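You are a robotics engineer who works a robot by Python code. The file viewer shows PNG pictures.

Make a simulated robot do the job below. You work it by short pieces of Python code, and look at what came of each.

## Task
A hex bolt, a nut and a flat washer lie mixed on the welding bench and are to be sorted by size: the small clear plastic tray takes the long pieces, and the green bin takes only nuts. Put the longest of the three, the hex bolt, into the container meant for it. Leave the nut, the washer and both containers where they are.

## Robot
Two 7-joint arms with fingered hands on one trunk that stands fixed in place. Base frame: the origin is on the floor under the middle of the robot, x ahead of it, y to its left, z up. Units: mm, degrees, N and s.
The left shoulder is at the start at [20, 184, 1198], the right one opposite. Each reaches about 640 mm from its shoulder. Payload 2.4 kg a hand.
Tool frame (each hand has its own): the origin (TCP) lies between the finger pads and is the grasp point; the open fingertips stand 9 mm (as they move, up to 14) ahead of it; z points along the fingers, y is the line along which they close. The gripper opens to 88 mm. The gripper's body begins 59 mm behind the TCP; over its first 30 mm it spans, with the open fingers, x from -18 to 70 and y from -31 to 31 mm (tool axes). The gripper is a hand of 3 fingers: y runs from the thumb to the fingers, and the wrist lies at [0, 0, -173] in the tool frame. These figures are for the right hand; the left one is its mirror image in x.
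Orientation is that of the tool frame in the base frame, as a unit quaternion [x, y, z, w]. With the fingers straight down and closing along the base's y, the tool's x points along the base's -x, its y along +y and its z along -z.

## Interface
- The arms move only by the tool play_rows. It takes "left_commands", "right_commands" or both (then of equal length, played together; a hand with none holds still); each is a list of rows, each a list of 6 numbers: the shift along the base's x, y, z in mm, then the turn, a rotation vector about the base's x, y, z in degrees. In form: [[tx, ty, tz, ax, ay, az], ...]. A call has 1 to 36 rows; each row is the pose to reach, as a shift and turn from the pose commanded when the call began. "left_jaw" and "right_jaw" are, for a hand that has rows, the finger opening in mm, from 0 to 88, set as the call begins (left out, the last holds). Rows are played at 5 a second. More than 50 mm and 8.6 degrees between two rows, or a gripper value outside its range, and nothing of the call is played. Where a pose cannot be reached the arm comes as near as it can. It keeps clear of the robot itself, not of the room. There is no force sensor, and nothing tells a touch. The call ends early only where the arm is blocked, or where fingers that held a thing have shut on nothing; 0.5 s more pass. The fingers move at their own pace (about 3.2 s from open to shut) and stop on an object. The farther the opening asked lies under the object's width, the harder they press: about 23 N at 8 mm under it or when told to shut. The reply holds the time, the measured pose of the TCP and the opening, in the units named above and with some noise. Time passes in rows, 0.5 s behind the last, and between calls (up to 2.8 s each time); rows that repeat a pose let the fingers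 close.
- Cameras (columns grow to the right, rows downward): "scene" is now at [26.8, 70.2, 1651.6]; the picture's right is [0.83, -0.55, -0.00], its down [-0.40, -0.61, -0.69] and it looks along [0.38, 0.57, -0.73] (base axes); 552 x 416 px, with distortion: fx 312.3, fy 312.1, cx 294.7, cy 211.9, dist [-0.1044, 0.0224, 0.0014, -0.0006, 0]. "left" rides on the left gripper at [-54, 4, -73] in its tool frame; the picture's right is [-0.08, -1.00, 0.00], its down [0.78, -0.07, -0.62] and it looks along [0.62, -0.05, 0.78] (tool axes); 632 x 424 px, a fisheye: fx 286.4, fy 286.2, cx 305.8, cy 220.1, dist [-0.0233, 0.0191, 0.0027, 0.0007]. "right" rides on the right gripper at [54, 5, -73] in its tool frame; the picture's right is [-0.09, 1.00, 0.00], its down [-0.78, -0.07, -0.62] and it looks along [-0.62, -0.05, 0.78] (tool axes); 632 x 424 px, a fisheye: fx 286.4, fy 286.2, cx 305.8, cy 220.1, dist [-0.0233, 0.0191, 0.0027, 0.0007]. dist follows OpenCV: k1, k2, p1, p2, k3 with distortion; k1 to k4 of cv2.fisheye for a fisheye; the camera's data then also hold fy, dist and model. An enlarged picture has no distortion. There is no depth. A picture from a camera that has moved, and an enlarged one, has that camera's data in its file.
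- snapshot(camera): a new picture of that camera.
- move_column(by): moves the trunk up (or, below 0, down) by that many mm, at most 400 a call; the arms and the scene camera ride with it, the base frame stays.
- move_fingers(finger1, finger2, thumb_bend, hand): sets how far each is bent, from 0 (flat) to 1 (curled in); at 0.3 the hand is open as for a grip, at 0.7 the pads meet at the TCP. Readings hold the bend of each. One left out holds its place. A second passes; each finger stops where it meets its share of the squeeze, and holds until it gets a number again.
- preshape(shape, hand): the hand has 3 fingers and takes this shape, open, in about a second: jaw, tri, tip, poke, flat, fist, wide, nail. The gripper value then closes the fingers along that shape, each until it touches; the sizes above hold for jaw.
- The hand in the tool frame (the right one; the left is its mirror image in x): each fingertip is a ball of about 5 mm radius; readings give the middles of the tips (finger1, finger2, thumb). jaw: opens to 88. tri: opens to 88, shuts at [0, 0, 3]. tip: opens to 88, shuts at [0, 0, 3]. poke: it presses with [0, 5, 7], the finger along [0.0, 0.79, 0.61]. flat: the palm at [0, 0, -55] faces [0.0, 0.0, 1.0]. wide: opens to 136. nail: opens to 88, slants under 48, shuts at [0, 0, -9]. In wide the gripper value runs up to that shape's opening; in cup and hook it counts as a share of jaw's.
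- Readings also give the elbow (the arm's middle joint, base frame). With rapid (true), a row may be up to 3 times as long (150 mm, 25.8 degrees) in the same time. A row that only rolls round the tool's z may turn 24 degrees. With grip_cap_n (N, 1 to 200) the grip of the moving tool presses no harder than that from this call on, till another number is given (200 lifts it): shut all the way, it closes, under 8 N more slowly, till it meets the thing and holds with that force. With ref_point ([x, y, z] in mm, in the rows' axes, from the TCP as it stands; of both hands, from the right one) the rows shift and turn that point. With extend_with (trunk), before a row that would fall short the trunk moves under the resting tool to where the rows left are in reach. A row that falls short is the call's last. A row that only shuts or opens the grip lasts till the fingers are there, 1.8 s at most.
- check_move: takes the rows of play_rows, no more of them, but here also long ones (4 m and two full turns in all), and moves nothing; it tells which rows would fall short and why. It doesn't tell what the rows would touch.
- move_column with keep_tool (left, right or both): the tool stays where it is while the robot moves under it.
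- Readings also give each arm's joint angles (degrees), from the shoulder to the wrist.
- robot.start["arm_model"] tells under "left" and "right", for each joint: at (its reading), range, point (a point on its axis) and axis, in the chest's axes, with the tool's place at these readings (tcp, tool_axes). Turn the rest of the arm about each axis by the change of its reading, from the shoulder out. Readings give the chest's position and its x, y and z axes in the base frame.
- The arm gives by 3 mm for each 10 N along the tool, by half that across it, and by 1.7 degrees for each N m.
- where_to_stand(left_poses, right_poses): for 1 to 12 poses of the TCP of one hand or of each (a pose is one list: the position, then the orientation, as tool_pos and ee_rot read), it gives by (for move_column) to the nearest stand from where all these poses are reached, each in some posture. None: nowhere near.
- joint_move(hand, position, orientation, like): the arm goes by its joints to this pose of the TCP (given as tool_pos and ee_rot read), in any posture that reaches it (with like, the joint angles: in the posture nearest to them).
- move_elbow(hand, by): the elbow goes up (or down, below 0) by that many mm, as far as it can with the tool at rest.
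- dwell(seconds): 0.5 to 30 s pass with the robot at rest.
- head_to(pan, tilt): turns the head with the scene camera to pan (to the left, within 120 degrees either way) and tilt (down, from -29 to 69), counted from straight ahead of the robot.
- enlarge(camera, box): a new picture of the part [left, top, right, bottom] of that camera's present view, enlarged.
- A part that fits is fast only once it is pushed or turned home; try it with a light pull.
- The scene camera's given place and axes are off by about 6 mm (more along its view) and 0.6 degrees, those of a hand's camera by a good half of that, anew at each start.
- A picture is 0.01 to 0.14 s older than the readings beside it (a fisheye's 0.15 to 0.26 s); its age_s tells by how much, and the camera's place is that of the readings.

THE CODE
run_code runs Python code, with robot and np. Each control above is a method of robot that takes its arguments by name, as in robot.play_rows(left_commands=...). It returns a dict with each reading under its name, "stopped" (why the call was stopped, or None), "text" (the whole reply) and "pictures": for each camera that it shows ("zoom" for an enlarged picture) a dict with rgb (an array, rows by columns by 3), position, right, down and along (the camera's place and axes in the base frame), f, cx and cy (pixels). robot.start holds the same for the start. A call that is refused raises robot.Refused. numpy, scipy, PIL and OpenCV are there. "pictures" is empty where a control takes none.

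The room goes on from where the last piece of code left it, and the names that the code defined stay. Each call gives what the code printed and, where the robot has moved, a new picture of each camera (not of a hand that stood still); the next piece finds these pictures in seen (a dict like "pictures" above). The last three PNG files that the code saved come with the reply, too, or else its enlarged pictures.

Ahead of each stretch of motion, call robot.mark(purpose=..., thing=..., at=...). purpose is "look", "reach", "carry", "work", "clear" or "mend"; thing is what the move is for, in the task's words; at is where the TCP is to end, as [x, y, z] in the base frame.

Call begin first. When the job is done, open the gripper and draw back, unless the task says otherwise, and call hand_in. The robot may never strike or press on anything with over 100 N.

Request:
begin()

```text
The code runs in /workdir/runs/start0.
time: 0.0
left_tool_pos: [107.7, 452.5, 1129.9]
left_ee_rot: [0.0, 1.0, 0.0, 0.0]
left_finger_gap: 87.9
left_shape: jaw
left_bend: [0.3, 0.3, 0.3]
left_fingertips: [[-8.0, 49.4, 2.8], [8.0, 48.4, 3.1], [-1.0, -50.6, 3.7]]
left_joint angles: [139.5, 9.6, -90.2, 112.1, 45.1, -66.6, -22.0]
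left_elbow: [171.5, 248.4, 1377.0]
right_tool_pos: [273.4, 43.9, 1205.8]
right_ee_rot: [-0.001, 1.0, -0.001, 0.0]
right_finger_gap: 88.1
right_shape: jaw
right_bend: [0.3, 0.3, 0.3]
right_fingertips: [[8.6, 49.2, 4.5], [-7.8, 48.6, 4.4], [-0.2, -49.9, 2.8]]
right_joint angles: [151.4, -5.9, 55.9, 80.5, -20.7, -78.7, -32.3]
right_elbow: [147.2, -137.6, 1399.5]
trunk travel left (down, up): [-411.0, 419.0]
chest position: [0.1, 0.9, 1197.4]
chest axes: [[1.0, 0.0002, -0.0002], [-0.0002, 1.0, -0.0001], [0.0002, 0.0001, 1.0]]
head pan, tilt: [56.4, 46.7]
at 0 s; pictures: scene, right, left
```

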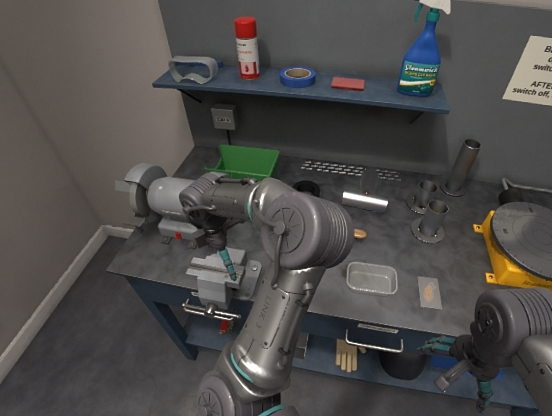

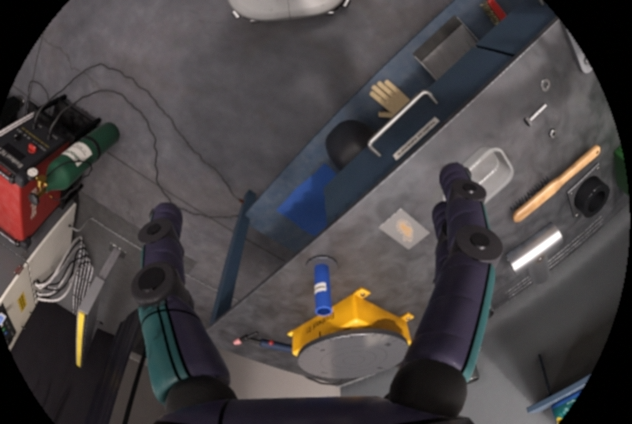

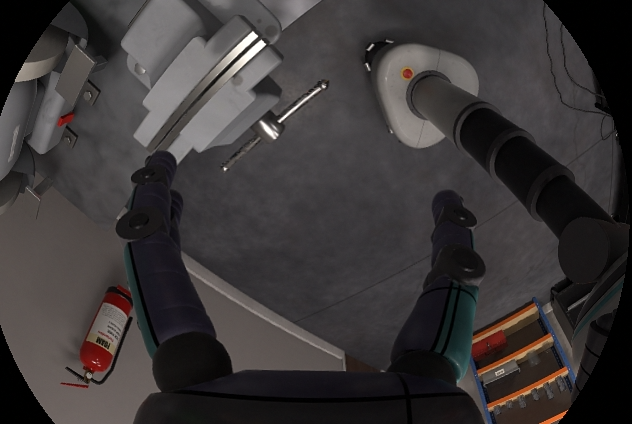

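```python
from PIL import Image
print(robot.start.keys())
for k,p in robot.start['pictures'].items():
    print(k,{a:b for a,b in p.items() if a!='rgb'})
print(robot.start['arm_model'])
z1=robot.enlarge(camera='right',box=[490,50,600,160])
print({a:b for a,b in z1['pictures']['zoom'].items() if a!='rgb'},z1['pictures']['zoom']['rgb'].shape)
z2=robot.enlarge(camera='right',box=[420,90,620,260])
z3=robot.enlarge(camera='scene',box=[290,170,460,330])
```

```text
dict_keys(['stopped', 'text', 'time', 'left_tool_pos', 'left_ee_rot', 'left_finger_gap', 'left_shape', 'left_bend', 'left_fingertips', 'left_joint angles', 'left_elbow', 'right_tool_pos', 'right_ee_rot', 'right_finger_gap', 'right_shape', 'right_bend', 'right_fingertips', 'right_joint angles', 'right_elbow', 'trunk travel left (down, up)', 'chest position', 'chest axes', 'head pan, tilt', 'pictures', 'arm_model'])
scene {'position': array([  26.8,   70.2, 1651.6]), 'right': array([ 8.332e-01, -5.530e-01, -1.000e-04]), 'down': array([-0.4024, -0.6062, -0.686 ]), 'along': array([ 0.3793,  0.5715, -0.7276]), 'f': 312.3, 'cx': 294.7, 'cy': 211.9, 'fy': 312.1, 'dist': array([-0.1044,  0.0224,  0.0014, -0.0006,  0.    ]), 'model': 'radial', 'age_s': 0.044}
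right {'position': array([ 217.9,   49.7, 1280.5]), 'right': array([8.360e-02, 9.965e-01, 6.000e-04]), 'down': array([ 0.7796, -0.0658,  0.6229]), 'along': array([ 0.6207, -0.0516, -0.7823]), 'f': 286.4, 'cx': 305.8, 'cy': 220.1, 'fy': 286.2, 'dist': array([-0.0233,  0.0191,  0.0027,  0.0007]), 'model': 'fisheye', 'age_s': 0.184}
left {'position': array([ 162. ,  457. , 1203.5]), 'right': array([ 0.0856, -0.9963, -0.0015]), 'down': array([-0.7806, -0.0679,  0.6213]), 'along': array([-0.6191, -0.052 , -0.7835]), 'f': 286.4, 'cx': 305.8, 'cy': 220.1, 'fy': 286.2, 'dist': array([-0.0233,  0.0191,  0.0027,  0.0007]), 'model': 'fisheye', 'age_s': 0.216}
{'left': {'at': [139.52, 9.56, -90.24, 112.06, 45.05, -66.64, -21.98], 'range': [[-66.0, 170.0], [-23.0, 147.0], [-147.0, 147.0], [2.0, 144.0], [-164.0, 164.0], [-115.0, 115.0], [-172.0, 172.0]], 'point': [[19.8, 123.0, 0.3], [19.8, 184.2, 0.3], [65.7, 196.1, 54.1], [170.0, 249.7, 176.5], [160.1, 323.6, 165.5], [108.6, 451.5, 106.0], [108.6, 451.5, 51.0]], 'axis': [[0.0, -1.0, -0.0001], [-0.7608, -0.0001, 0.649], [-0.64, -0.166, -0.7502], [-0.7603, -0.0042, 0.6495], [0.3433, -0.8515, 0.3963], [0.9274, 0.374, 0.0004], [-0.0003, -0.0003, 1.0]], 'slides': [False, False, False, False, False, False, False], 'tcp': [108.7, 451.5, -67.1], 'tool_axes': [[-1.0, 0.0003, -0.0003], [0.0003, 1.0, 0.0003], [0.0003, 0.0003, -1.0]]}, 'right': {'at': [151.44, -5.86, 55.88, 80.54, -20.69, -78.73, -32.35], 'range': [[-66.0, 170.0], [-23.0, 147.0], [-147.0, 147.0], [2.0, 144.0], [-164.0, 164.0], [-115.0, 115.0], [-172.0, 172.0]], 'point': [[19.8, -123.3, 0.2], [19.8, -184.5, 0.2], [53.9, -177.2, 62.9], [145.3, -138.5, 200.3], [192.7, -80.8, 210.6], [271.4, 43.7, 181.5], [271.6, 43.7, 126.5]], 'axis': [[0.0, -1.0, -0.0001], [0.8784, 0.0001, -0.4779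], [0.4754, 0.102, 0.8738], [-0.7546, 0.558, 0.3454], [0.5243, 0.8291, -0.1939], [0.8453, -0.5343, 0.0013], [0.002, 0.0006, -1.0]], 'slides': [False, False, False, False, False, False, False], 'tcp': [271.8, 43.8, 8.4], 'tool_axes': [[-1.0, -0.0009, -0.002], [-0.0009, 1.0, 0.0006], [0.002, 0.0006, -1.0]]}}
{'position': array([ 217.9,   49.7, 1280.5]), 'right': array([8.360e-02, 9.965e-01, 6.000e-04]), 'down': array([ 0.7796, -0.0658,  0.6229]), 'along': array([ 0.6207, -0.0516, -0.7823]), 'f': 333.9, 'cx': -84.1, 'cy': 715.7, 'age_s': 0.184} (632, 632, 3)
at 0 s; pictures: 002_zoom.png, 003_zoom.png, 004_zoom.png
```

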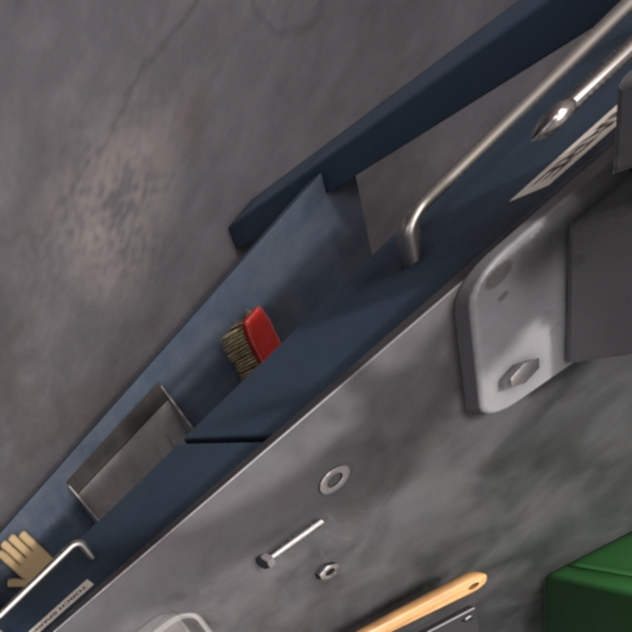

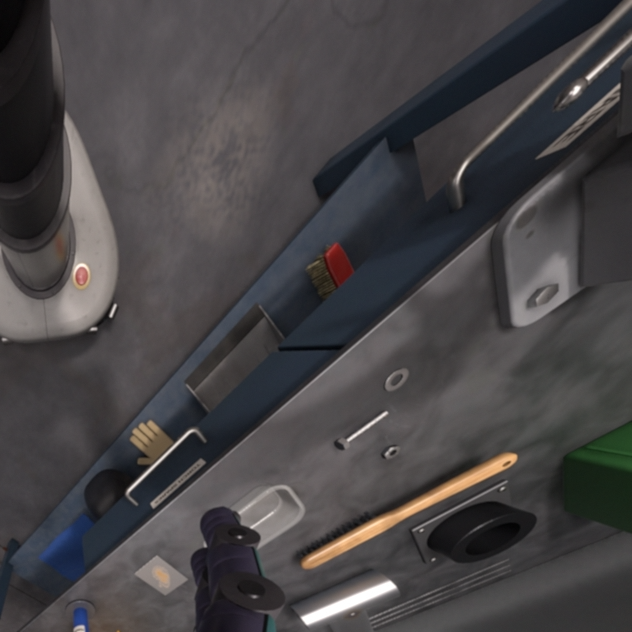

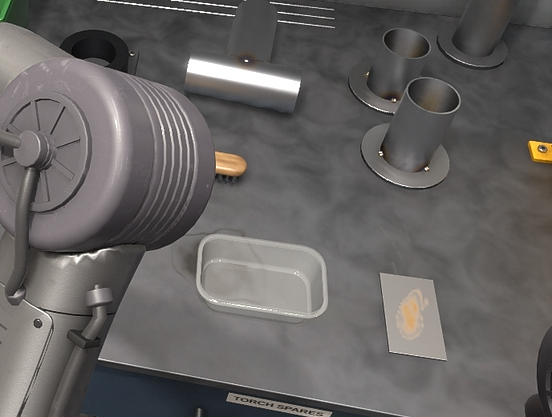

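```python
import cv2
def ray(p,u,v):
    f=p['f'];fy=p.get('fy',f)
    K=np.array([[f,0,p['cx']],[0,fy,p['cy']],[0,0,1.]])
    pt=np.array([[[u,v]]],float)
    if p.get('model')=='fisheye':
        x,y=cv2.fisheye.undistortPoints(pt,K,np.array(p['dist'],float))[0,0]
    elif p.get('model')=='radial':
        x,y=cv2.undistortPoints(pt,K,np.array(p['dist'],float))[0,0]
    else:
        x,y=(u-p['cx'])/f,(v-p['cy'])/fy
    d=np.array(p['right'])*x+np.array(p['down'])*y+np.array(p['along'])
    return np.array(p['position'],float),d/np.linalg.norm(d)
def onz(p,u,v,z):
    o,d=ray(p,u,v);return o+d*(z-o[2])/d[2]
def tri(*rs):
    A=np.zeros((3,3));b=np.zeros(3)
    for o,d in rs:
        M=np.eye(3)-np.outer(d,d);A+=M;b+=M@o
    X=np.linalg.solve(A,b)
    return X.round(1),[round(float(np.linalg.norm(np.cross(X-o,d))),1) for o,d in rs]
def proj(p,X):
    v=np.array(X,float)-p['position']
    c=np.array([v@p['right'],v@p['down'],v@p['along']])
    f=p['f'];fy=p.get('fy',f)
    K=np.array([[f,0,p['cx']],[0,fy,p['cy']],[0,0,1.]])
    if p.get('model')=='fisheye':
        return cv2.fisheye.projectPoints(c.reshape(1,1,3),np.zeros(3),np.zeros(3),K,np.array(p['dist'],float))[0][0,0]
    if p.get('model')=='radial':
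        return cv2.projectPoints(c.reshape(1,1,3),np.zeros(3),np.zeros(3),K,np.array(p['dist'],float))[0][0,0]
    return np.array([c[0]/c[2]*f+p['cx'],c[1]/c[2]*fy+p['cy']])
Z1=z1['pictures']['zoom'];Z2=z2['pictures']['zoom'];Z3=z3['pictures']['zoom']
S0=robot.start['pictures']
za=robot.enlarge(camera='right',box=[520,95,562,142])['pictures']['zoom']
zb=robot.enlarge(camera='right',box=[370,195,440,260])['pictures']['zoom']
zc=robot.enlarge(camera='right',box=[460,138,524,228])['pictures']['zoom']
```

```text
at 0 s; pictures: 005_zoom.png, 006_zoom.png, 007_zoom.png
```

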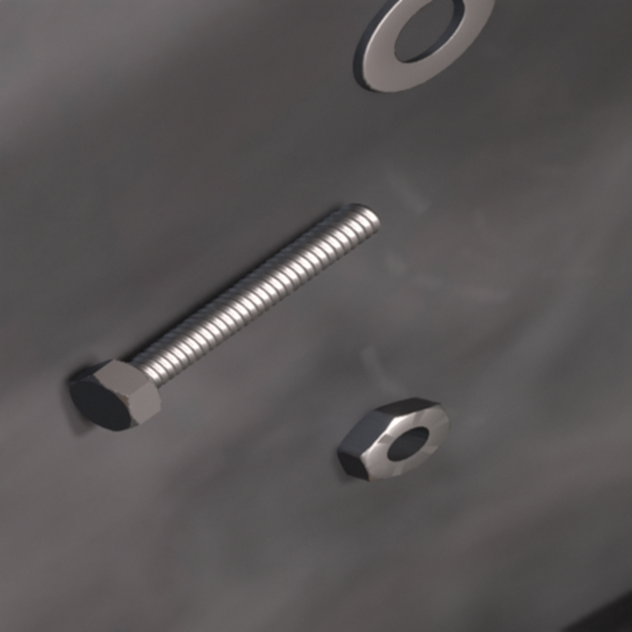

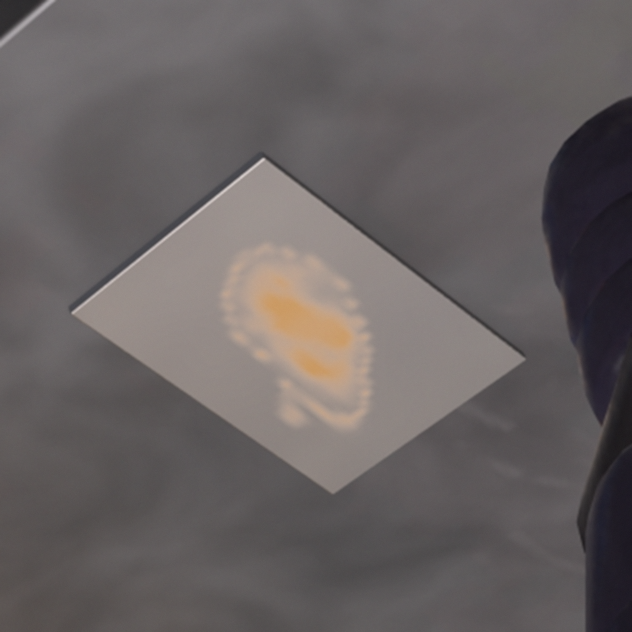

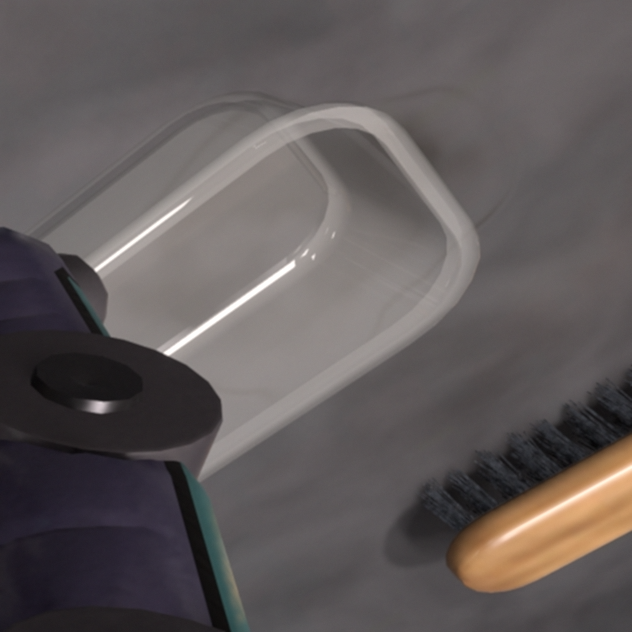

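```python
sb=robot.enlarge(camera='scene',box=[395,265,465,320])['pictures']['zoom']
sc=robot.enlarge(camera='scene',box=[335,250,410,305])['pictures']['zoom']
sd=robot.enlarge(camera='scene',box=[170,230,290,330])['pictures']['zoom']
print(sb['rgb'].shape,sc['rgb'].shape,sd['rgb'].shape)
```

```text
(417, 552, 3) (417, 552, 3) (417, 552, 3)
at 0 s; pictures: 008_zoom.png, 009_zoom.png, 010_zoom.png
```

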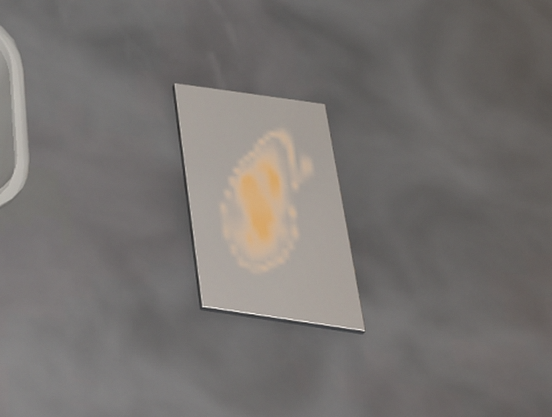

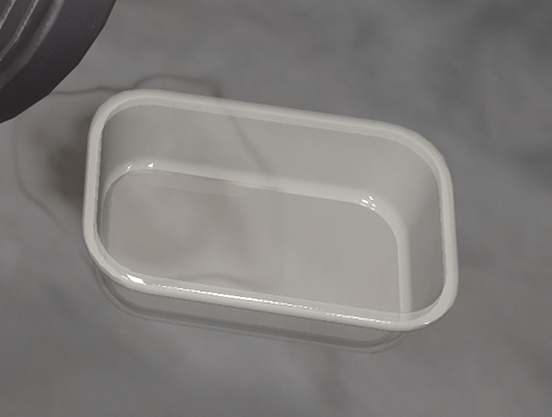

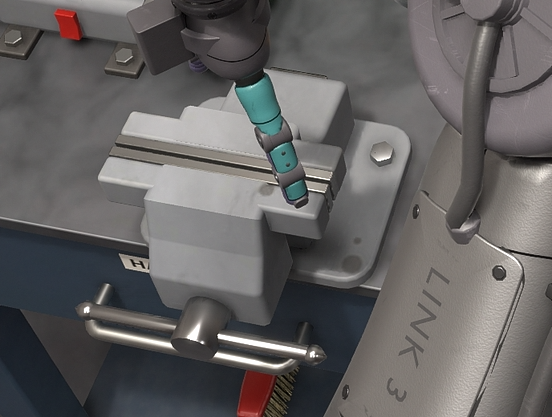

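```python
for a,b in [((175,84),(526,358)),((324,104),(333,493)),((364,330),(73,313)),((202,306),(264,158))]:
    print(tri(ray(sb,*a),ray(zb,*b)))
print('vise bolt',tri(ray(sd,381,150),ray(Z1,524,373)))
for z in (840,850,860,870,880):
    print(z,'head',onz(za,110,400,z+7).round(1),'tip',onz(za,366,217,z+4).round(1),'nut',onz(za,408,443,z+7).round(1),'washer',onz(za,428,27,z+2).round(1))
```

```text
(array([580.6, 263.9, 887. ]), [1.5, 1.5])
(array([620.8, 224.9, 888.5]), [1.2, 1.2])
(array([551.1, 154.6, 895.3]), [1.1, 1.1])
(array([514.5, 194.2, 889.1]), [1.8, 1.8])
vise bolt (array([208.5, 552.7, 888.7]), [2.2, 2.2])
840 head [359.5 462.6 847. ] tip [320.3 505.6 844. ] nut [377.9 550.2 847. ] washer [280.2 496.  842. ]
850 head [356.2 453.1 857. ] tip [318.  495.2 854. ] nut [374.2 538.6 857. ] washer [278.8 485.8 852. ]
860 head [352.9 443.5 867. ] tip [315.6 484.7 864. ] nut [370.5 527.1 867. ] washer [277.3 475.6 862. ]
870 head [349.7 434.  877. ] tip [313.3 474.3 874. ] nut [366.8 515.5 877. ] washer [275.9 465.5 872. ]
880 head [346.4 424.5 887. ] tip [311.  463.9 884. ] nut [363.1 504.  887. ] washer [274.5 455.3 882. ]
at 0 s; pictures: none, as the robot has not moved
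```

```python
la=robot.enlarge(camera='left',box=[190,0,330,110])['pictures']['zoom']
for z in (905,915,925):
    print(z,[onz(sc,u,v,z).round(0) for u,v in [(85,180),(458,235),(280,103),(265,310)]])
print('edge',[onz(Z1,u,v,880).round(0) for u,v in [(35,626),(270,440),(460,278)]],[onz(Z3,u,v,880).round(0) for u,v in [(100,360),(460,414)]],onz(sd,0,218,880).round(0))
print(robot.check_move(left_commands=[[222,-5,-140,0,0,-48],[222,-5,-245,0,0,-48],[222,-5,-160,0,0,-48],[330,-130,-160,0,0,-48],[330,-130,-240,0,0,-48]])['text'])
```

```text
905 [array([405., 378., 905.]), array([508., 281., 905.]), array([493., 362., 905.]), array([424., 298., 905.])]
915 [array([400., 374., 915.]), array([501., 278., 915.]), array([487., 359., 915.]), array([419., 295., 915.])]
925 [array([395., 370., 925.]), array([495., 275., 925.]), array([480., 355., 925.]), array([414., 292., 925.])]
edge [array([404., 185., 880.]), array([238., 377., 880.]), array([151., 465., 880.])] [array([260., 357., 880.]), array([525., 113., 880.])] [-38. 654. 880.]
every row is in reach
left fingertips at the last pose, as now bent (base frame): [[481.0, 348.0, 888.0], [470.0, 360.0, 888.0], [402.0, 288.0, 888.0]]
at 0 s; pictures: scene, 011_zoom.png
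```

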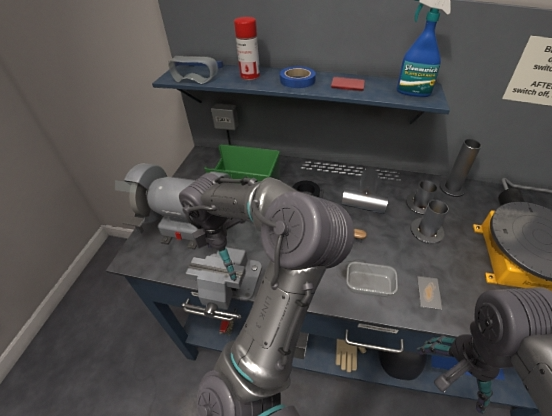

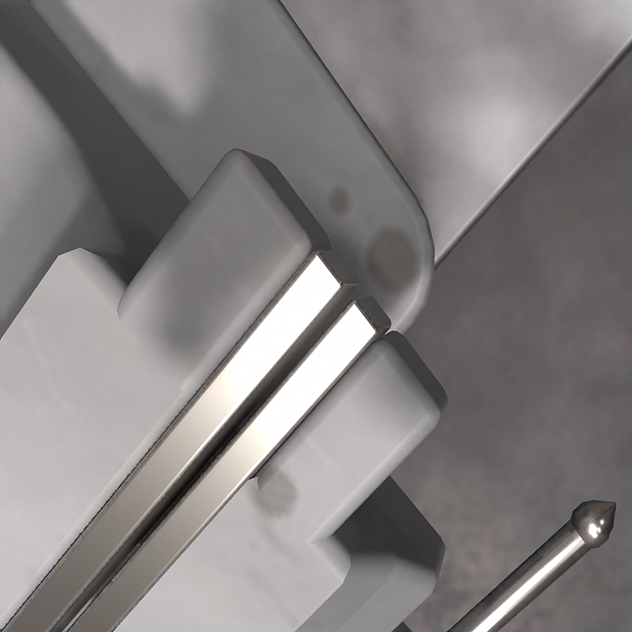

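```python
print('small spot',tri(ray(la,338,198),ray(sd,357,240),ray(Z1,503,296)))
print('big spot',tri(ray(la,393,256),ray(sd,351,263),ray(Z1,499,271)))
print('jaw spot',tri(ray(la,276,491),ray(sd,268,189)))
print('jaw end',tri(ray(la,320,253),ray(sd,334,169)))
print('edge left',[onz(la,u,v,880).round(0) for u,v in [(440,258),(630,38)]])
```

```text
small spot (array([164.7, 507.2, 876.5]), [5.2, 4.6, 2.4])
big spot (array([152.9, 493.2, 876.3]), [6.3, 3.9, 3.3])
jaw spot (array([116.3, 509.6, 973.6]), [2.4, 2.4])
jaw end (array([156.7, 496.9, 979.1]), [2.9, 2.9])
edge left [array([160., 481., 880.]), array([205., 437., 880.])]
at 0 s; pictures: none, as the robot has not moved
```

```python
from scipy.spatial.transform import Rotation as Rot
def smooth(d,n):
    s=np.arange(1,n+1)/n; s=s*s*(3-2*s)
    return [(np.array(d,float)*k).tolist() for k in s]
def show(r):
    print(r['stopped'],{k:v for k,v in r.items() if k.startswith('left') or k in('time','chest position')})
robot.mark(purpose='reach',thing='hex bolt',at=[332,452,880])
r=robot.preshape(shape='nail',hand='left');show(r)
p=np.array(r['left_tool_pos'])
d=np.array([330,450,965])-p
r=robot.play_rows(left_commands=smooth([*d,0,0,-48],11),left_jaw=22);show(r)
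```

```text
None {'time': 0.9, 'left_tool_pos': [107.8, 452.4, 1129.9], 'left_ee_rot': [0.0, 1.0, 0.0, 0.0], 'left_finger_gap': 87.9, 'left_shape': 'nail', 'left_bend': [0.3, 0.3, 0.3], 'left_fingertips': [[-8.0, 49.4, 2.8], [8.0, 48.4, 3.1], [-1.0, -50.6, 3.7]], 'left_joint angles': [139.5, 9.6, -90.2, 112.1, 45.0, -66.6, -22.0], 'left_elbow': [171.5, 248.4, 1377.0], 'chest position': [0.1, 0.9, 1197.4]}
None {'time': 3.6, 'left_tool_pos': [331.0, 450.2, 966.2], 'left_ee_rot': [0.406, 0.914, 0.0, -0.001], 'left_finger_gap': 21.9, 'left_shape': 'nail', 'left_bend': [0.66, 0.66, 0.43], 'left_fingertips': [[-8.7, 16.0, -8.9], [7.6, 15.4, -9.1], [0.6, -17.9, -8.7]], 'left_joint angles': [106.9, 18.3, -48.1, 66.9, 50.6, -57.3, -24.7], 'left_elbow': [236.2, 277.8, 1245.1], "left joints allow a turn about the tool's z of": [200.0, -200.0], 'chest position': [0.2, 0.9, 1196.9]}
at 4 s; pictures: scene, left
```

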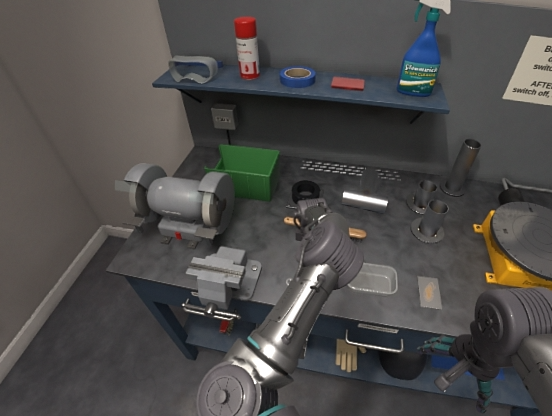

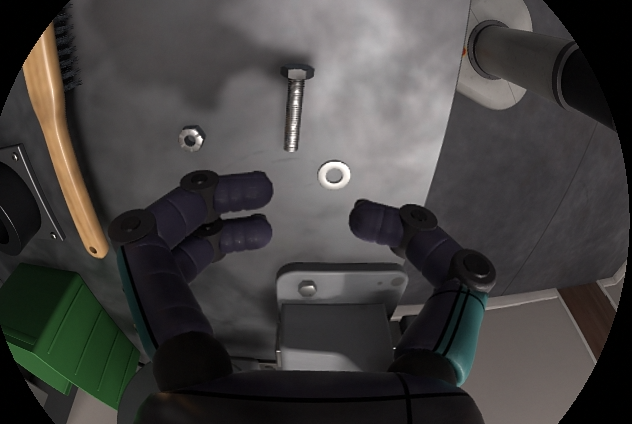

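```python
L1=robot.snapshot(camera='left')['pictures']['left']
lb=robot.enlarge(camera='left',box=[240,55,350,165])['pictures']['zoom']
lc=robot.enlarge(camera='left',box=[165,50,365,250])['pictures']['zoom']
rb=robot.enlarge(camera='right',box=[515,70,595,150])['pictures']['zoom']
print({a:b for a,b in lb.items() if a!='rgb'})
print({a:b for a,b in rb.items() if a!='rgb'})
```

```text
{'position': array([ 370.3,  412.5, 1039.4]), 'right': array([-6.815e-01, -7.318e-01,  7.000e-04]), 'down': array([-0.5721,  0.5335,  0.623 ]), 'along': array([-0.4563,  0.4242, -0.7822]), 'f': 1330.9, 'cx': 375.5, 'cy': 891.5, 'age_s': 0.202}
{'position': array([ 218.2,   49.9, 1280.2]), 'right': array([8.370e-02, 9.965e-01, 5.000e-04]), 'down': array([ 0.7797, -0.0657,  0.6227]), 'along': array([ 0.6206, -0.0517, -0.7825]), 'f': 344.8, 'cx': -107.6, 'cy': 739.3, 'age_s': 0.171}
at 4 s; pictures: 018_zoom.png, 019_zoom.png, 020_zoom.png
```

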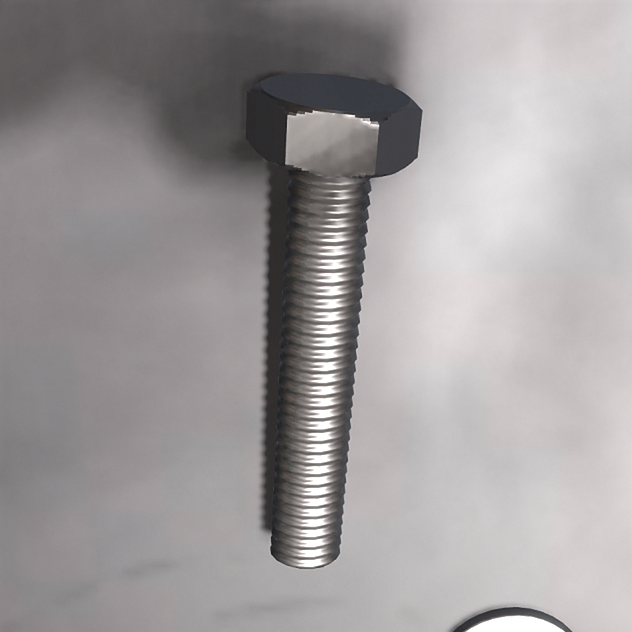

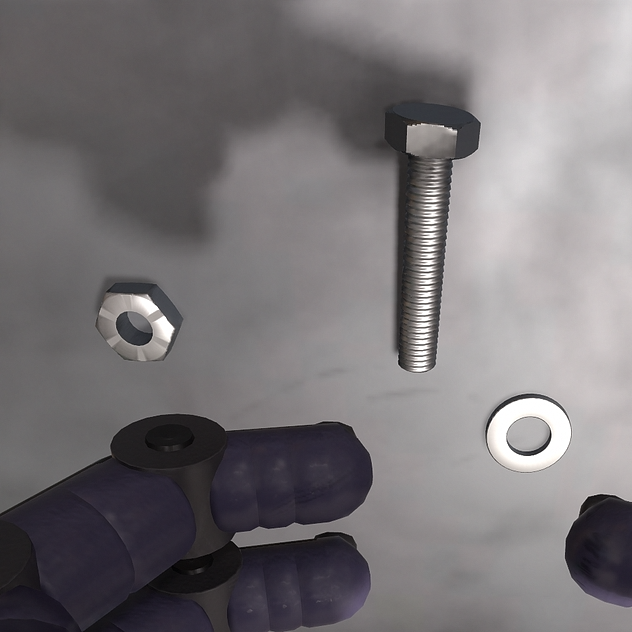

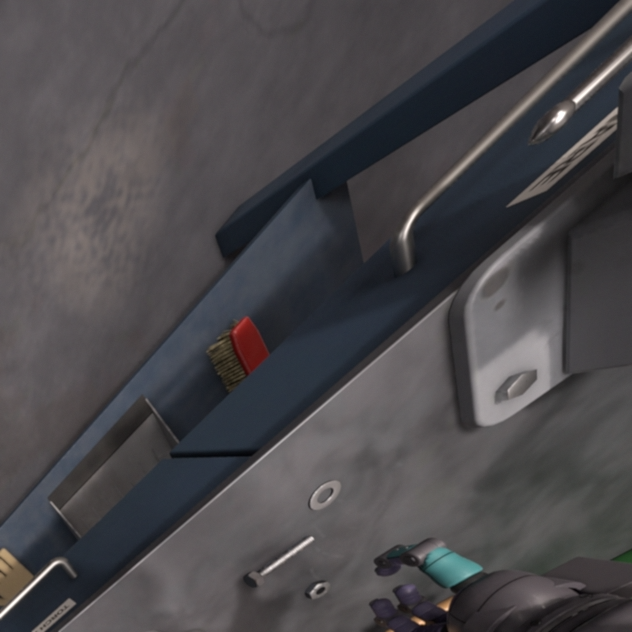

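```python
print('nut',tri(ray(lc,134,328),ray(za,408,443)))
print('washer',tri(ray(lc,528.5,435.5),ray(za,429,27)))
print('head face',tri(ray(lb,335,94),ray(za,101,403)))
print('tip',tri(ray(lb,305,555),ray(za,363,218)))
rc=robot.enlarge(camera='right',box=[545,100,580,150])['pictures']['zoom']
se=robot.enlarge(camera='scene',box=[235,245,315,305])['pictures']['zoom']
ld=robot.enlarge(camera='left',box=[270,200,430,340])['pictures']['zoom']
Rl=Rot.from_quat(r['left_ee_rot'])
for t in r['left_fingertips']:
    X=np.array(r['left_tool_pos'])+Rl.apply(t)
    print(X.round(1),proj(rc,X).round(0),proj(L1,X).round(1),proj(lc,X).round(0))
```

```text
nut (array([370.4, 514.5, 875. ]), [4.0, 4.0])
washer (array([279.5, 468.9, 864.2]), [4.4, 4.4])
head face (array([353.9, 432.1, 875. ]), [3.5, 3.5])
tip (array([317.1, 474.6, 869.4]), [4.0, 4.0])
[348.7 454.5 975.1] [352. 508.] [247.8 200.8] [306. 499.]
[337.3 466.2 975.3] [462. 444.] [251.7 244.3] [316. 611.]
[317.3 438.6 974.9] [390. 345.] [361.6 233.5] [598. 583.]
at 4 s; pictures: 021_zoom.png, 022_zoom.png, 023_zoom.png
```

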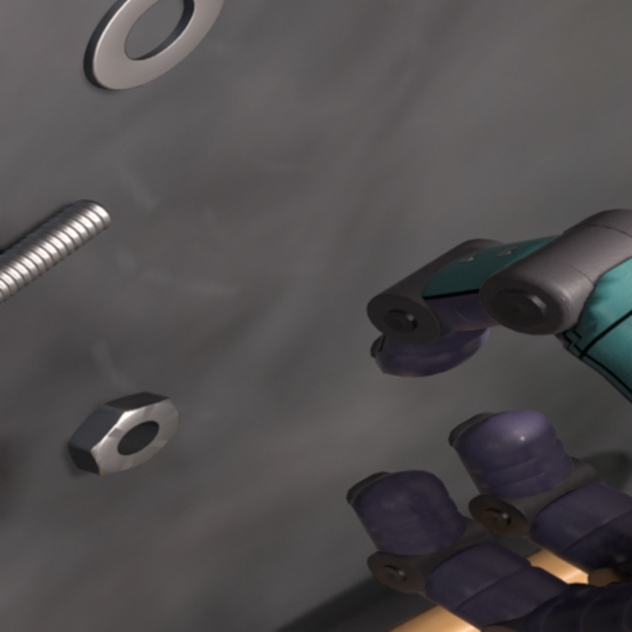

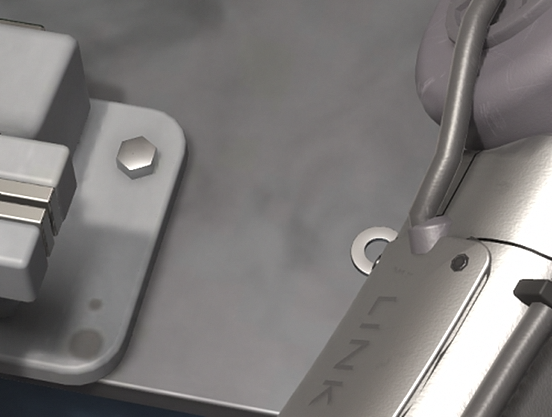

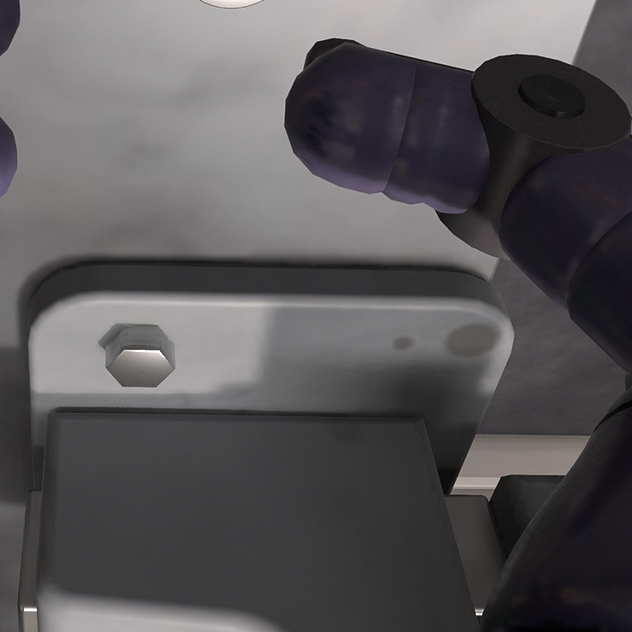

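```python
le=robot.enlarge(camera='left',box=[35,200,125,280])['pictures']['zoom']
sf=robot.enlarge(camera='scene',box=[265,180,335,235])['pictures']['zoom']
lf=robot.enlarge(camera='left',box=[215,150,395,275])['pictures']['zoom']
```

```text
at 4 s; pictures: 024_zoom.png, 025_zoom.png, 026_zoom.png
```

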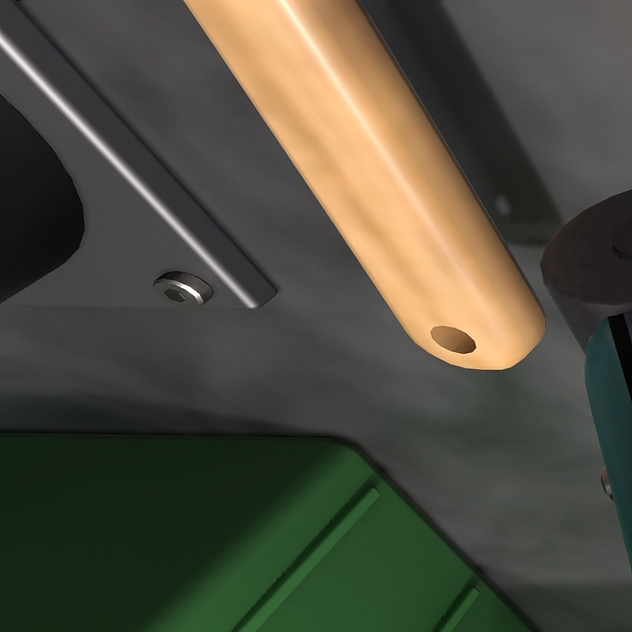

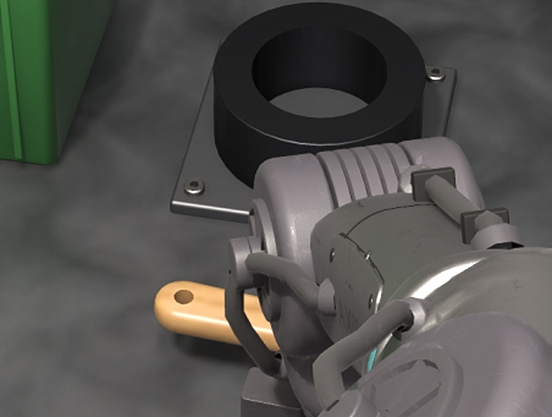

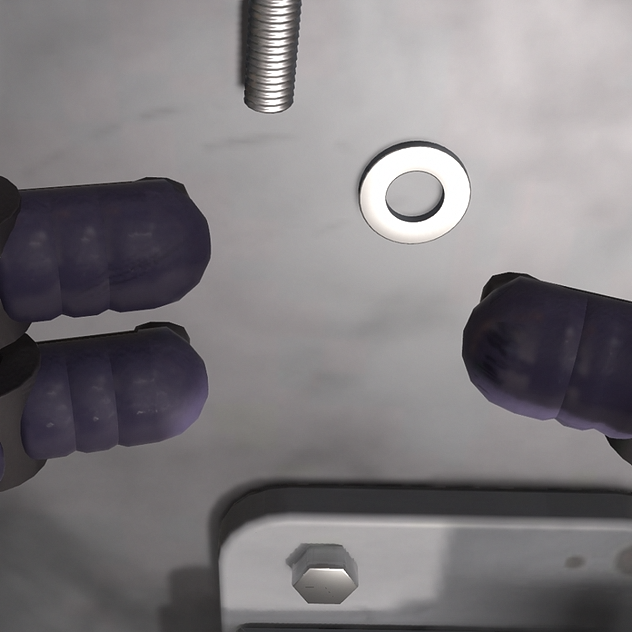

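```python
from scipy.optimize import least_squares
obs={
 'p1':[('s',sb,175,84),('r',zb,526,358)],
 'p2':[('s',sb,324,104),('r',zb,333,493)],
 'p3':[('s',sb,364,330),('r',zb,73,313)],
 'p4':[('s',sb,202,306),('r',zb,264,158)],
 'vb':[('s',sd,381,150),('r',Z1,524,373),('s',se,135.5,153),('l',ld,139.5,367.5)],
 'ss':[('l',la,338,198),('s',se,96,304),('r',Z1,503,296),('l',ld,403,343)],
 'bs':[('l',la,393,256),('s',se,85.5,343),('r',Z1,499,271),('l',ld,472,340)],
 'js':[('l',la,276,491),('s',sd,268,189)],
 'nut':[('l',lc,134,328),('r',za,408,443)],
 'wash':[('l',lf,415,196),('r',za,429,27),('s',se,377,250)],
 'head':[('l',lb,335,94),('r',za,101,403)],
 'tip':[('l',lb,305,555),('r',za,363,218)],
 'hole':[('l',le,453,339),('s',sf,183.5,296),('r',Z1,477,580)],
 'scr':[('l',le,178,294),('s',sf,194,185.5),('r',Z1,467.5,616)],
}
tipsT=np.array([[-8,15.8,-9],[8,15.8,-9],[0,-17.6,-9]])
tipsW=np.array(r['left_tool_pos'])+Rl.apply(tipsT)
known=[('l',lf,148,243,tipsW[0],.8),('l',lf,152,384,tipsW[1],.8),('l',lf,524,342,tipsW[2],.8),
       ('r',rc,392,502,tipsW[0],1.5),('r',rc,497,445,tipsW[1],1.5),('r',rc,410,348,tipsW[2],1.5)]
ci={'s':0,'l':1,'r':2}
def cray(c,p,u,v,E):
    o,d=ray(p,u,v);A=np.array([p['right'],p['down'],p['along']]).T
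    e=E[ci[c]]
    return o+A@e[:3],A@Rot.from_rotvec(np.radians(e[3:])).apply(A.T@d)
sig=np.array([[4,4,7,.45,.45,.45],[2.5,2.5,4,.3,.3,.3],[2.5,2.5,4,.3,.3,.3]])
def fit(obs,known,planar=True):
    names=list(obs)
    X0=np.array([tri(*[ray(p,u,v) for c,p,u,v in obs[n]])[0] for n in names])
    def res(x):
        E=x[:18].reshape(3,6);X=dict(zip(names,x[19:].reshape(-1,3)));zb_=x[18];out=[(E/sig).ravel()]
        for n in names:
            for c,p,u,v in obs[n]:
                o,d=cray(c,p,u,v,E);out.append(np.cross(X[n]-o,d)/(0.4+0.001*np.linalg.norm(X[n]-o)))
        for c,p,u,v,W,s in known:
            o,d=cray(c,p,u,v,E);out.append(np.cross(W-o,d)/s)
        for n,h,s in [('p1',2.5,1),('p2',2.5,1),('p3',2.5,1),('p4',2.5,1),('wash',2,.5),('nut',8,1),('head',8,1),('tip',5,1)]:
            out.append([(X[n][2]-zb_-h)/(s if planar else 100)])
        return np.concatenate(out)
    s=least_squares(res,np.r_[np.zeros(18),870,X0.ravel()])
    sd_=np.sqrt(np.diag(np.linalg.inv(s.jac.T@s.jac)))
    E=s.x[:18].reshape(3,6);X=dict(zip(names,s.x[19:].reshape(-1,3)))
    print('cost',s.cost,'bench',s.x[18],'+-',sd_[18]);print(E.round(2))
    for i,n in enumerate(names):print(n,X[n].round(1),sd_[19+3*i:22+3*i].round(1),[round(float(np.linalg.norm(np.cross(X[n]-cray(*o,E)[0],cray(*o,E)[1]))),1) for o in obs[n]])
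    return E,X,s.x[18]
E,X,ZB=fit(obs,[])
E,X,ZB=fit(obs,known)
print(np.linalg.norm(X['head']-X['tip']),np.degrees(np.arctan2(*(X['tip']-X['head'])[1::-1])))
```

```text
cost 12.21721274674523 bench 863.1913638616597 +- 3.443031513657684
[[ 1.34 -1.1  -1.44  0.13  0.13 -0.18]
 [ 0.1   2.81  2.03 -0.22  0.32  0.21]
 [-0.87 -1.35  2.31 -0.14 -0.23  0.12]]
p1 [602.  270.5 865.7] [3.4 2.2 3.6] [0.1, 0.1]
p2 [645.5 230.2 865.7] [3.9 2.2 3.6] [0.3, 0.1]
p3 [577.9 158.3 865.7] [3.4 1.9 3.6] [0.2, 0.1]
p4 [534.5 198.5 865.7] [3.  1.8 3.6] [0.2, 0.1]
vb [212.9 555.4 882.5] [1.6 2.8 3.5] [0.5, 0.9, 0.7, 0.2]
ss [165.8 505.5 875. ] [1.5 2.4 3.5] [0.5, 0.6, 0.9, 0.3]
bs [154.2 491.5 874.8] [1.5 2.3 3.5] [0.5, 0.3, 1.1, 0.1]
js [116.6 503.2 987. ] [1.6 2.4 4.4] [0.0, 0.1]
nut [370.  515.7 871.4] [1.8 2.9 3.6] [0.2, 0.7]
wash [279.2 467.6 865.1] [1.5 2.3 3.4] [0.2, 0.2, 1.2]
head [353.2 432.8 871.3] [1.6 2.1 3.5] [0.3, 0.8]
tip [316.4 474.1 868.4] [1.6 2.4 3.5] [0.2, 0.6]
hole [386.8 649.6 898.9] [2.3 4.8 4. ] [0.6, 1.9, 3.0]
scr [442.5 724.4 872.4] [3.2 6.2 4.6] [0.4, 0.3, 1.1]
cost 15.620812401028354 bench 860.89738924171 +- 1.5032358135564277
[[ 0.82 -1.25 -4.15  0.21  0.06 -0.2 ]
 [-2.37  3.51  2.71 -0.2   0.47  0.11]
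 [-1.05 -2.28  1.47 -0.2  -0.19  0.14]]
p1 [603.9 272.3 863.4] [2.4 1.8 1.8] [0.2, 0.1]
p2 [647.7 231.8 863.4] [2.7 1.8 1.8] [0.3, 0.2]
p3 [579.5 159.3 863.4] [2.5 1.7 1.8] [0.2, 0.1]
p4 [535.9 199.8 863.4] [2.1 1.6 1.8] [0.2, 0.1]
vb [212.  558.5 880.9] [1.1 1.5 1.7] [0.5, 0.8, 0.7, 0.1]
ss [164.7 507.9 873.5] [1.1 1.2 1.7] [0.5, 0.5, 0.9, 0.2]
bs [153.  493.7 873.4] [1.1 1.2 1.7] [0.5, 0.4, 1.1, 0.1]
js [115.3 505.4 986.2] [1.1 1.3 3.5] [0.0, 0.1]
nut [370.6 519.3 869.1] [0.8 1.5 1.7] [0.1, 0.5]
wash [278.9 470.3 862.8] [0.9 1.1 1.5] [0.3, 0.1, 1.1]
head [353.7 435.3 869. ] [0.7 1.  1.6] [0.1, 0.3]
tip [316.4 477.1 866.1] [0.8 1.1 1.6] [0.1, 0.4]
hole [387.  653.5 897.5] [1.2 3.6 2.5] [0.7, 1.9, 3.1]
scr [442.8 728.6 871. ] [2.  5.  3.2] [0.4, 0.2, 1.2]
56.07414088988053 131.79281997381867
at 4 s; pictures: none, as the robot has not moved
```

```python
robot.mark(purpose='reach',thing='hex bolt',at=[337.7,454.5,858])
r1=r
d=np.array([337.7,454.5,866])-np.array(r['left_tool_pos'])
r=robot.play_rows(left_commands=smooth([*d,0,0,0],7));show(r)
L2=robot.snapshot(camera='left')['pictures']['left']
lg=robot.enlarge(camera='left',box=[215,140,395,320])['pictures']['zoom']
rd=robot.enlarge(camera='right',box=[520,95,562,142])['pictures']['zoom']
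```

```text
None {'time': 5.4, 'left_tool_pos': [337.1, 454.9, 867.3], 'left_ee_rot': [0.405, 0.914, 0.0, 0.0], 'left_finger_gap': 21.9, 'left_shape': 'nail', 'left_bend': [0.66, 0.66, 0.43], 'left_fingertips': [[-8.7, 16.0, -8.9], [7.6, 15.4, -9.1], [0.6, -17.9, -8.7]], 'left_joint angles': [83.4, 25.0, -40.5, 43.7, 56.3, -54.9, -18.3], 'left_elbow': [226.3, 303.9, 1151.5], "left joints allow a turn about the tool's z of": [170.0, -190.0], 'chest position': [0.2, 0.9, 1197.6]}
at 5 s; pictures: scene, left, 029_zoom.png, 030_zoom.png
```

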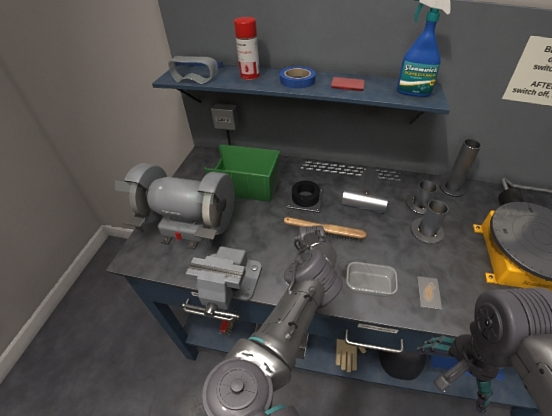

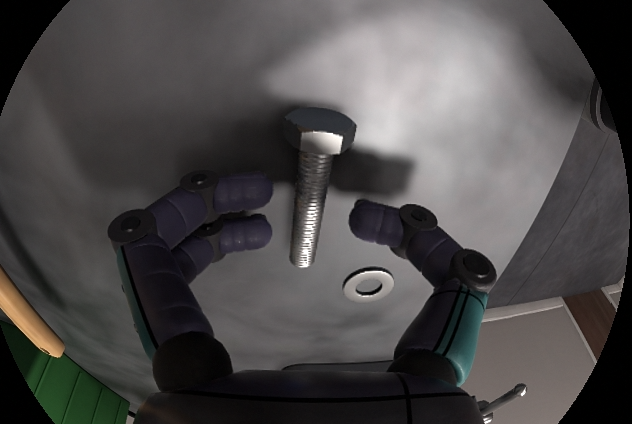

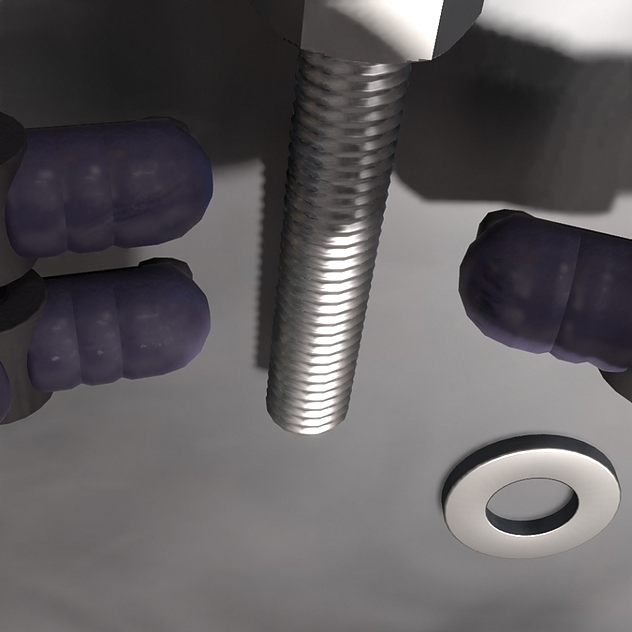

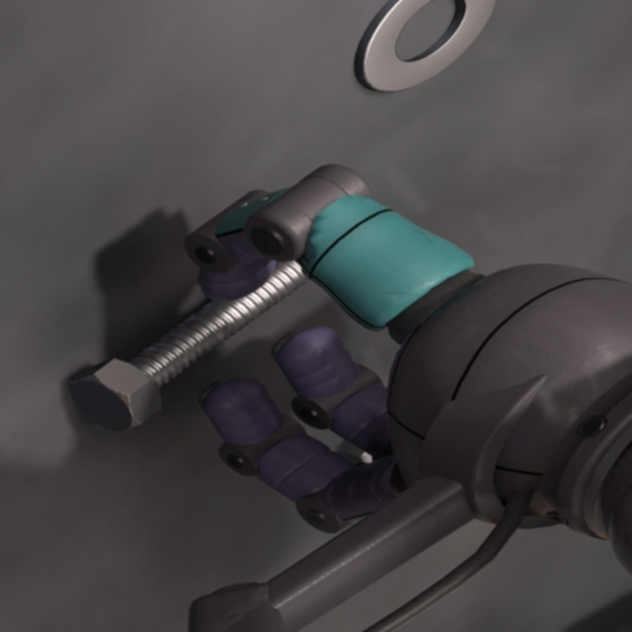

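```python
obs['wash'].append(('l',lg,532,506.5))
obs['tip'].append(('l',lg,307,406))
print(tri(cray('l',lg,532,506.5,E),cray('l',lf,415,196,E)))
print(tri(cray('l',lg,307,406,E),cray('l',lb,305,555,E)))
print('head corner',tri(cray('l',lg,302,50,E),cray('l',lb,286,165,E)),tri(cray('l',lg,432,59,E),cray('l',lb,377,174,E)))
tipsW2=np.array(r['left_tool_pos'])+Rot.from_quat(r['left_ee_rot']).apply(tipsT)
known2=known+[('r',rd,236,405,tipsW2[0],1.5),('r',rd,309,355,tipsW2[1],1.5)]
E,X,ZB=fit(obs,known2)
print(lg['position'])
# tray rim, from the scene and right cameras
def onzc(c,p,u,v,z):
    o,d=cray(c,p,u,v,E);return o+d*(z-o[2])/d[2]
a=np.array([np.cos(np.radians(-43)),np.sin(np.radians(-43)),0]);b=np.array([-a[1],a[0],0])
for z in (890,895,900,905,910):
    f=lambda c,p,pts:[(round(onzc(c,p,u,v,z)@a),round(onzc(c,p,u,v,z)@b)) for u,v in pts]
    print(z,'S left,right,far,near',f('s',sc,[(85,180),(457,235),(200,93),(380,121),(180,298),(350,326)]),'R left,far,near',f('r',zc,[(435,170),(300,418),(200,168)]))
```

```text
(array([277.5, 471.6, 859.1]), [0.4, 0.4])
(array([315. , 479.2, 860.9]), [0.5, 0.5])
head corner (array([352.8, 444.3, 871. ]), [0.4, 0.4]) (array([344.9, 437.5, 870.2]), [0.3, 0.3])
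cost 20.382308961780552 bench 858.0042626554706 +- 1.138960642306692
[[ 0.54 -1.09 -5.46  0.21  0.06 -0.12]
 [-2.45  3.71  3.18 -0.14  0.37  0.05]
 [-2.2  -2.67  1.45 -0.12 -0.19  0.21]]
p1 [605.3 272.4 860.5] [2.3 1.7 1.5] [0.2, 0.1]
p2 [649.2 231.6 860.5] [2.6 1.8 1.5] [0.4, 0.2]
p3 [580.7 158.9 860.5] [2.4 1.6 1.5] [0.3, 0.1]
p4 [536.9 199.6 860.5] [2.1 1.5 1.5] [0.2, 0.1]
vb [211.6 559.4 879.9] [1.  1.4 1.6] [0.4, 0.6, 0.7, 0.1]
ss [164.3 508.7 872.5] [1.  1.1 1.6] [0.3, 0.5, 0.6, 0.2]
bs [152.6 494.5 872.3] [1.  1.1 1.6] [0.7, 0.4, 1.4, 0.1]
js [114.9 506.  985.4] [1.1 1.3 3.5] [0.0, 0.0]
nut [370.8 521.4 866.2] [0.8 1.3 1.4] [0.2, 0.7]
wash [278.4 471.7 859.9] [0.8 0.8 1.1] [0.5, 0.6, 0.6, 0.4]
head [353.6 436.2 866.4] [0.7 0.9 1.4] [0.2, 0.6]
tip [316.3 478.7 862.8] [0.7 0.9 1.2] [0.8, 0.9, 0.6]
hole [387.1 653.9 897.3] [1.2 3.6 2.5] [0.9, 1.9, 3.2]
scr [442.8 728.6 871.2] [1.9 4.9 3.2] [0.7, 0.3, 1.9]
[377.5 417.6 939.5]
890 S left,right,far,near [(42, 567), (187, 566), (87, 617), (160, 615), (81, 520), (145, 519)] R left,far,near [(39, 571), (99, 622), (77, 521)]
895 S left,right,far,near [(42, 564), (186, 563), (86, 613), (158, 612), (80, 517), (143, 516)] R left,far,near [(40, 566), (100, 616), (78, 517)]
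900 S left,right,far,near [(41, 561), (184, 560), (85, 610), (157, 608), (79, 514), (142, 513)] R left,far,near [(41, 561), (100, 610), (79, 513)]
905 S left,right,far,near [(41, 557), (183, 556), (84, 606), (156, 604), (78, 511), (141, 510)] R left,far,near [(43, 556), (100, 605), (79, 508)]
910 S left,right,far,near [(40, 554), (182, 553), (84, 602), (155, 601), (78, 509), (140, 507)] R left,far,near [(44, 551), (101, 599), (80, 504)]
at 5 s; pictures: none, as the robot has not moved
```

```python
robot.mark(purpose='reach',thing='hex bolt',at=[337.4,455.6,853])
e=[0.3,0.7,-13.8,0,0,0]
r=robot.play_rows(left_commands=[[0.2,0.4,-6,0,0,0],[0.3,0.7,-11,0,0,0],e]);show(r)
r=robot.play_rows(left_commands=[[0]*6],left_jaw=0,grip_cap_n=5);show(r)
lh=robot.enlarge(camera='left',box=[215,110,415,310])['pictures']['zoom']
re_=robot.enlarge(camera='right',box=[520,95,562,142])['pictures']['zoom']
```

```text
None {'time': 6.5, 'left_tool_pos': [338.5, 454.4, 854.5], 'left_ee_rot': [0.405, 0.914, 0.0, 0.0], 'left_finger_gap': 23.2, 'left_shape': 'nail', 'left_bend': [0.67, 0.67, 0.42], 'left_fingertips': [[-7.7, 15.5, -10.2], [8.0, 16.4, -9.7], [0.5, -17.3, -10.0]], 'left_joint angles': [79.8, 26.2, -39.5, 38.7, 56.4, -55.4, -16.2], 'left_elbow': [219.2, 305.9, 1141.8], "left joints allow a turn about the tool's z of": [160.0, -190.0], 'chest position': [-0.2, -0.9, 1198.3]}
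None {'time': 8.1, 'left_tool_pos': [338.8, 456.1, 855.2], 'left_ee_rot': [0.407, 0.914, 0.001, 0.0], 'left_finger_gap': 8.9, 'left_shape': 'nail', 'left_bend': [0.75, 0.75, 0.99], 'left_fingertips': [[-7.8, 6.9, -10.3], [8.4, 6.7, -10.1], [-0.7, -10.6, -10.9]], 'left_joint angles': [79.7, 26.2, -39.4, 38.5, 56.5, -55.3, -16.1], 'left_elbow': [219.8, 305.2, 1141.8], "left joints allow a turn about the tool's z of": [160.0, -190.0], 'chest position': [0.1, -0.7, 1198.2]}
at 8 s; pictures: scene, left, 034_zoom.png, 035_zoom.png
```

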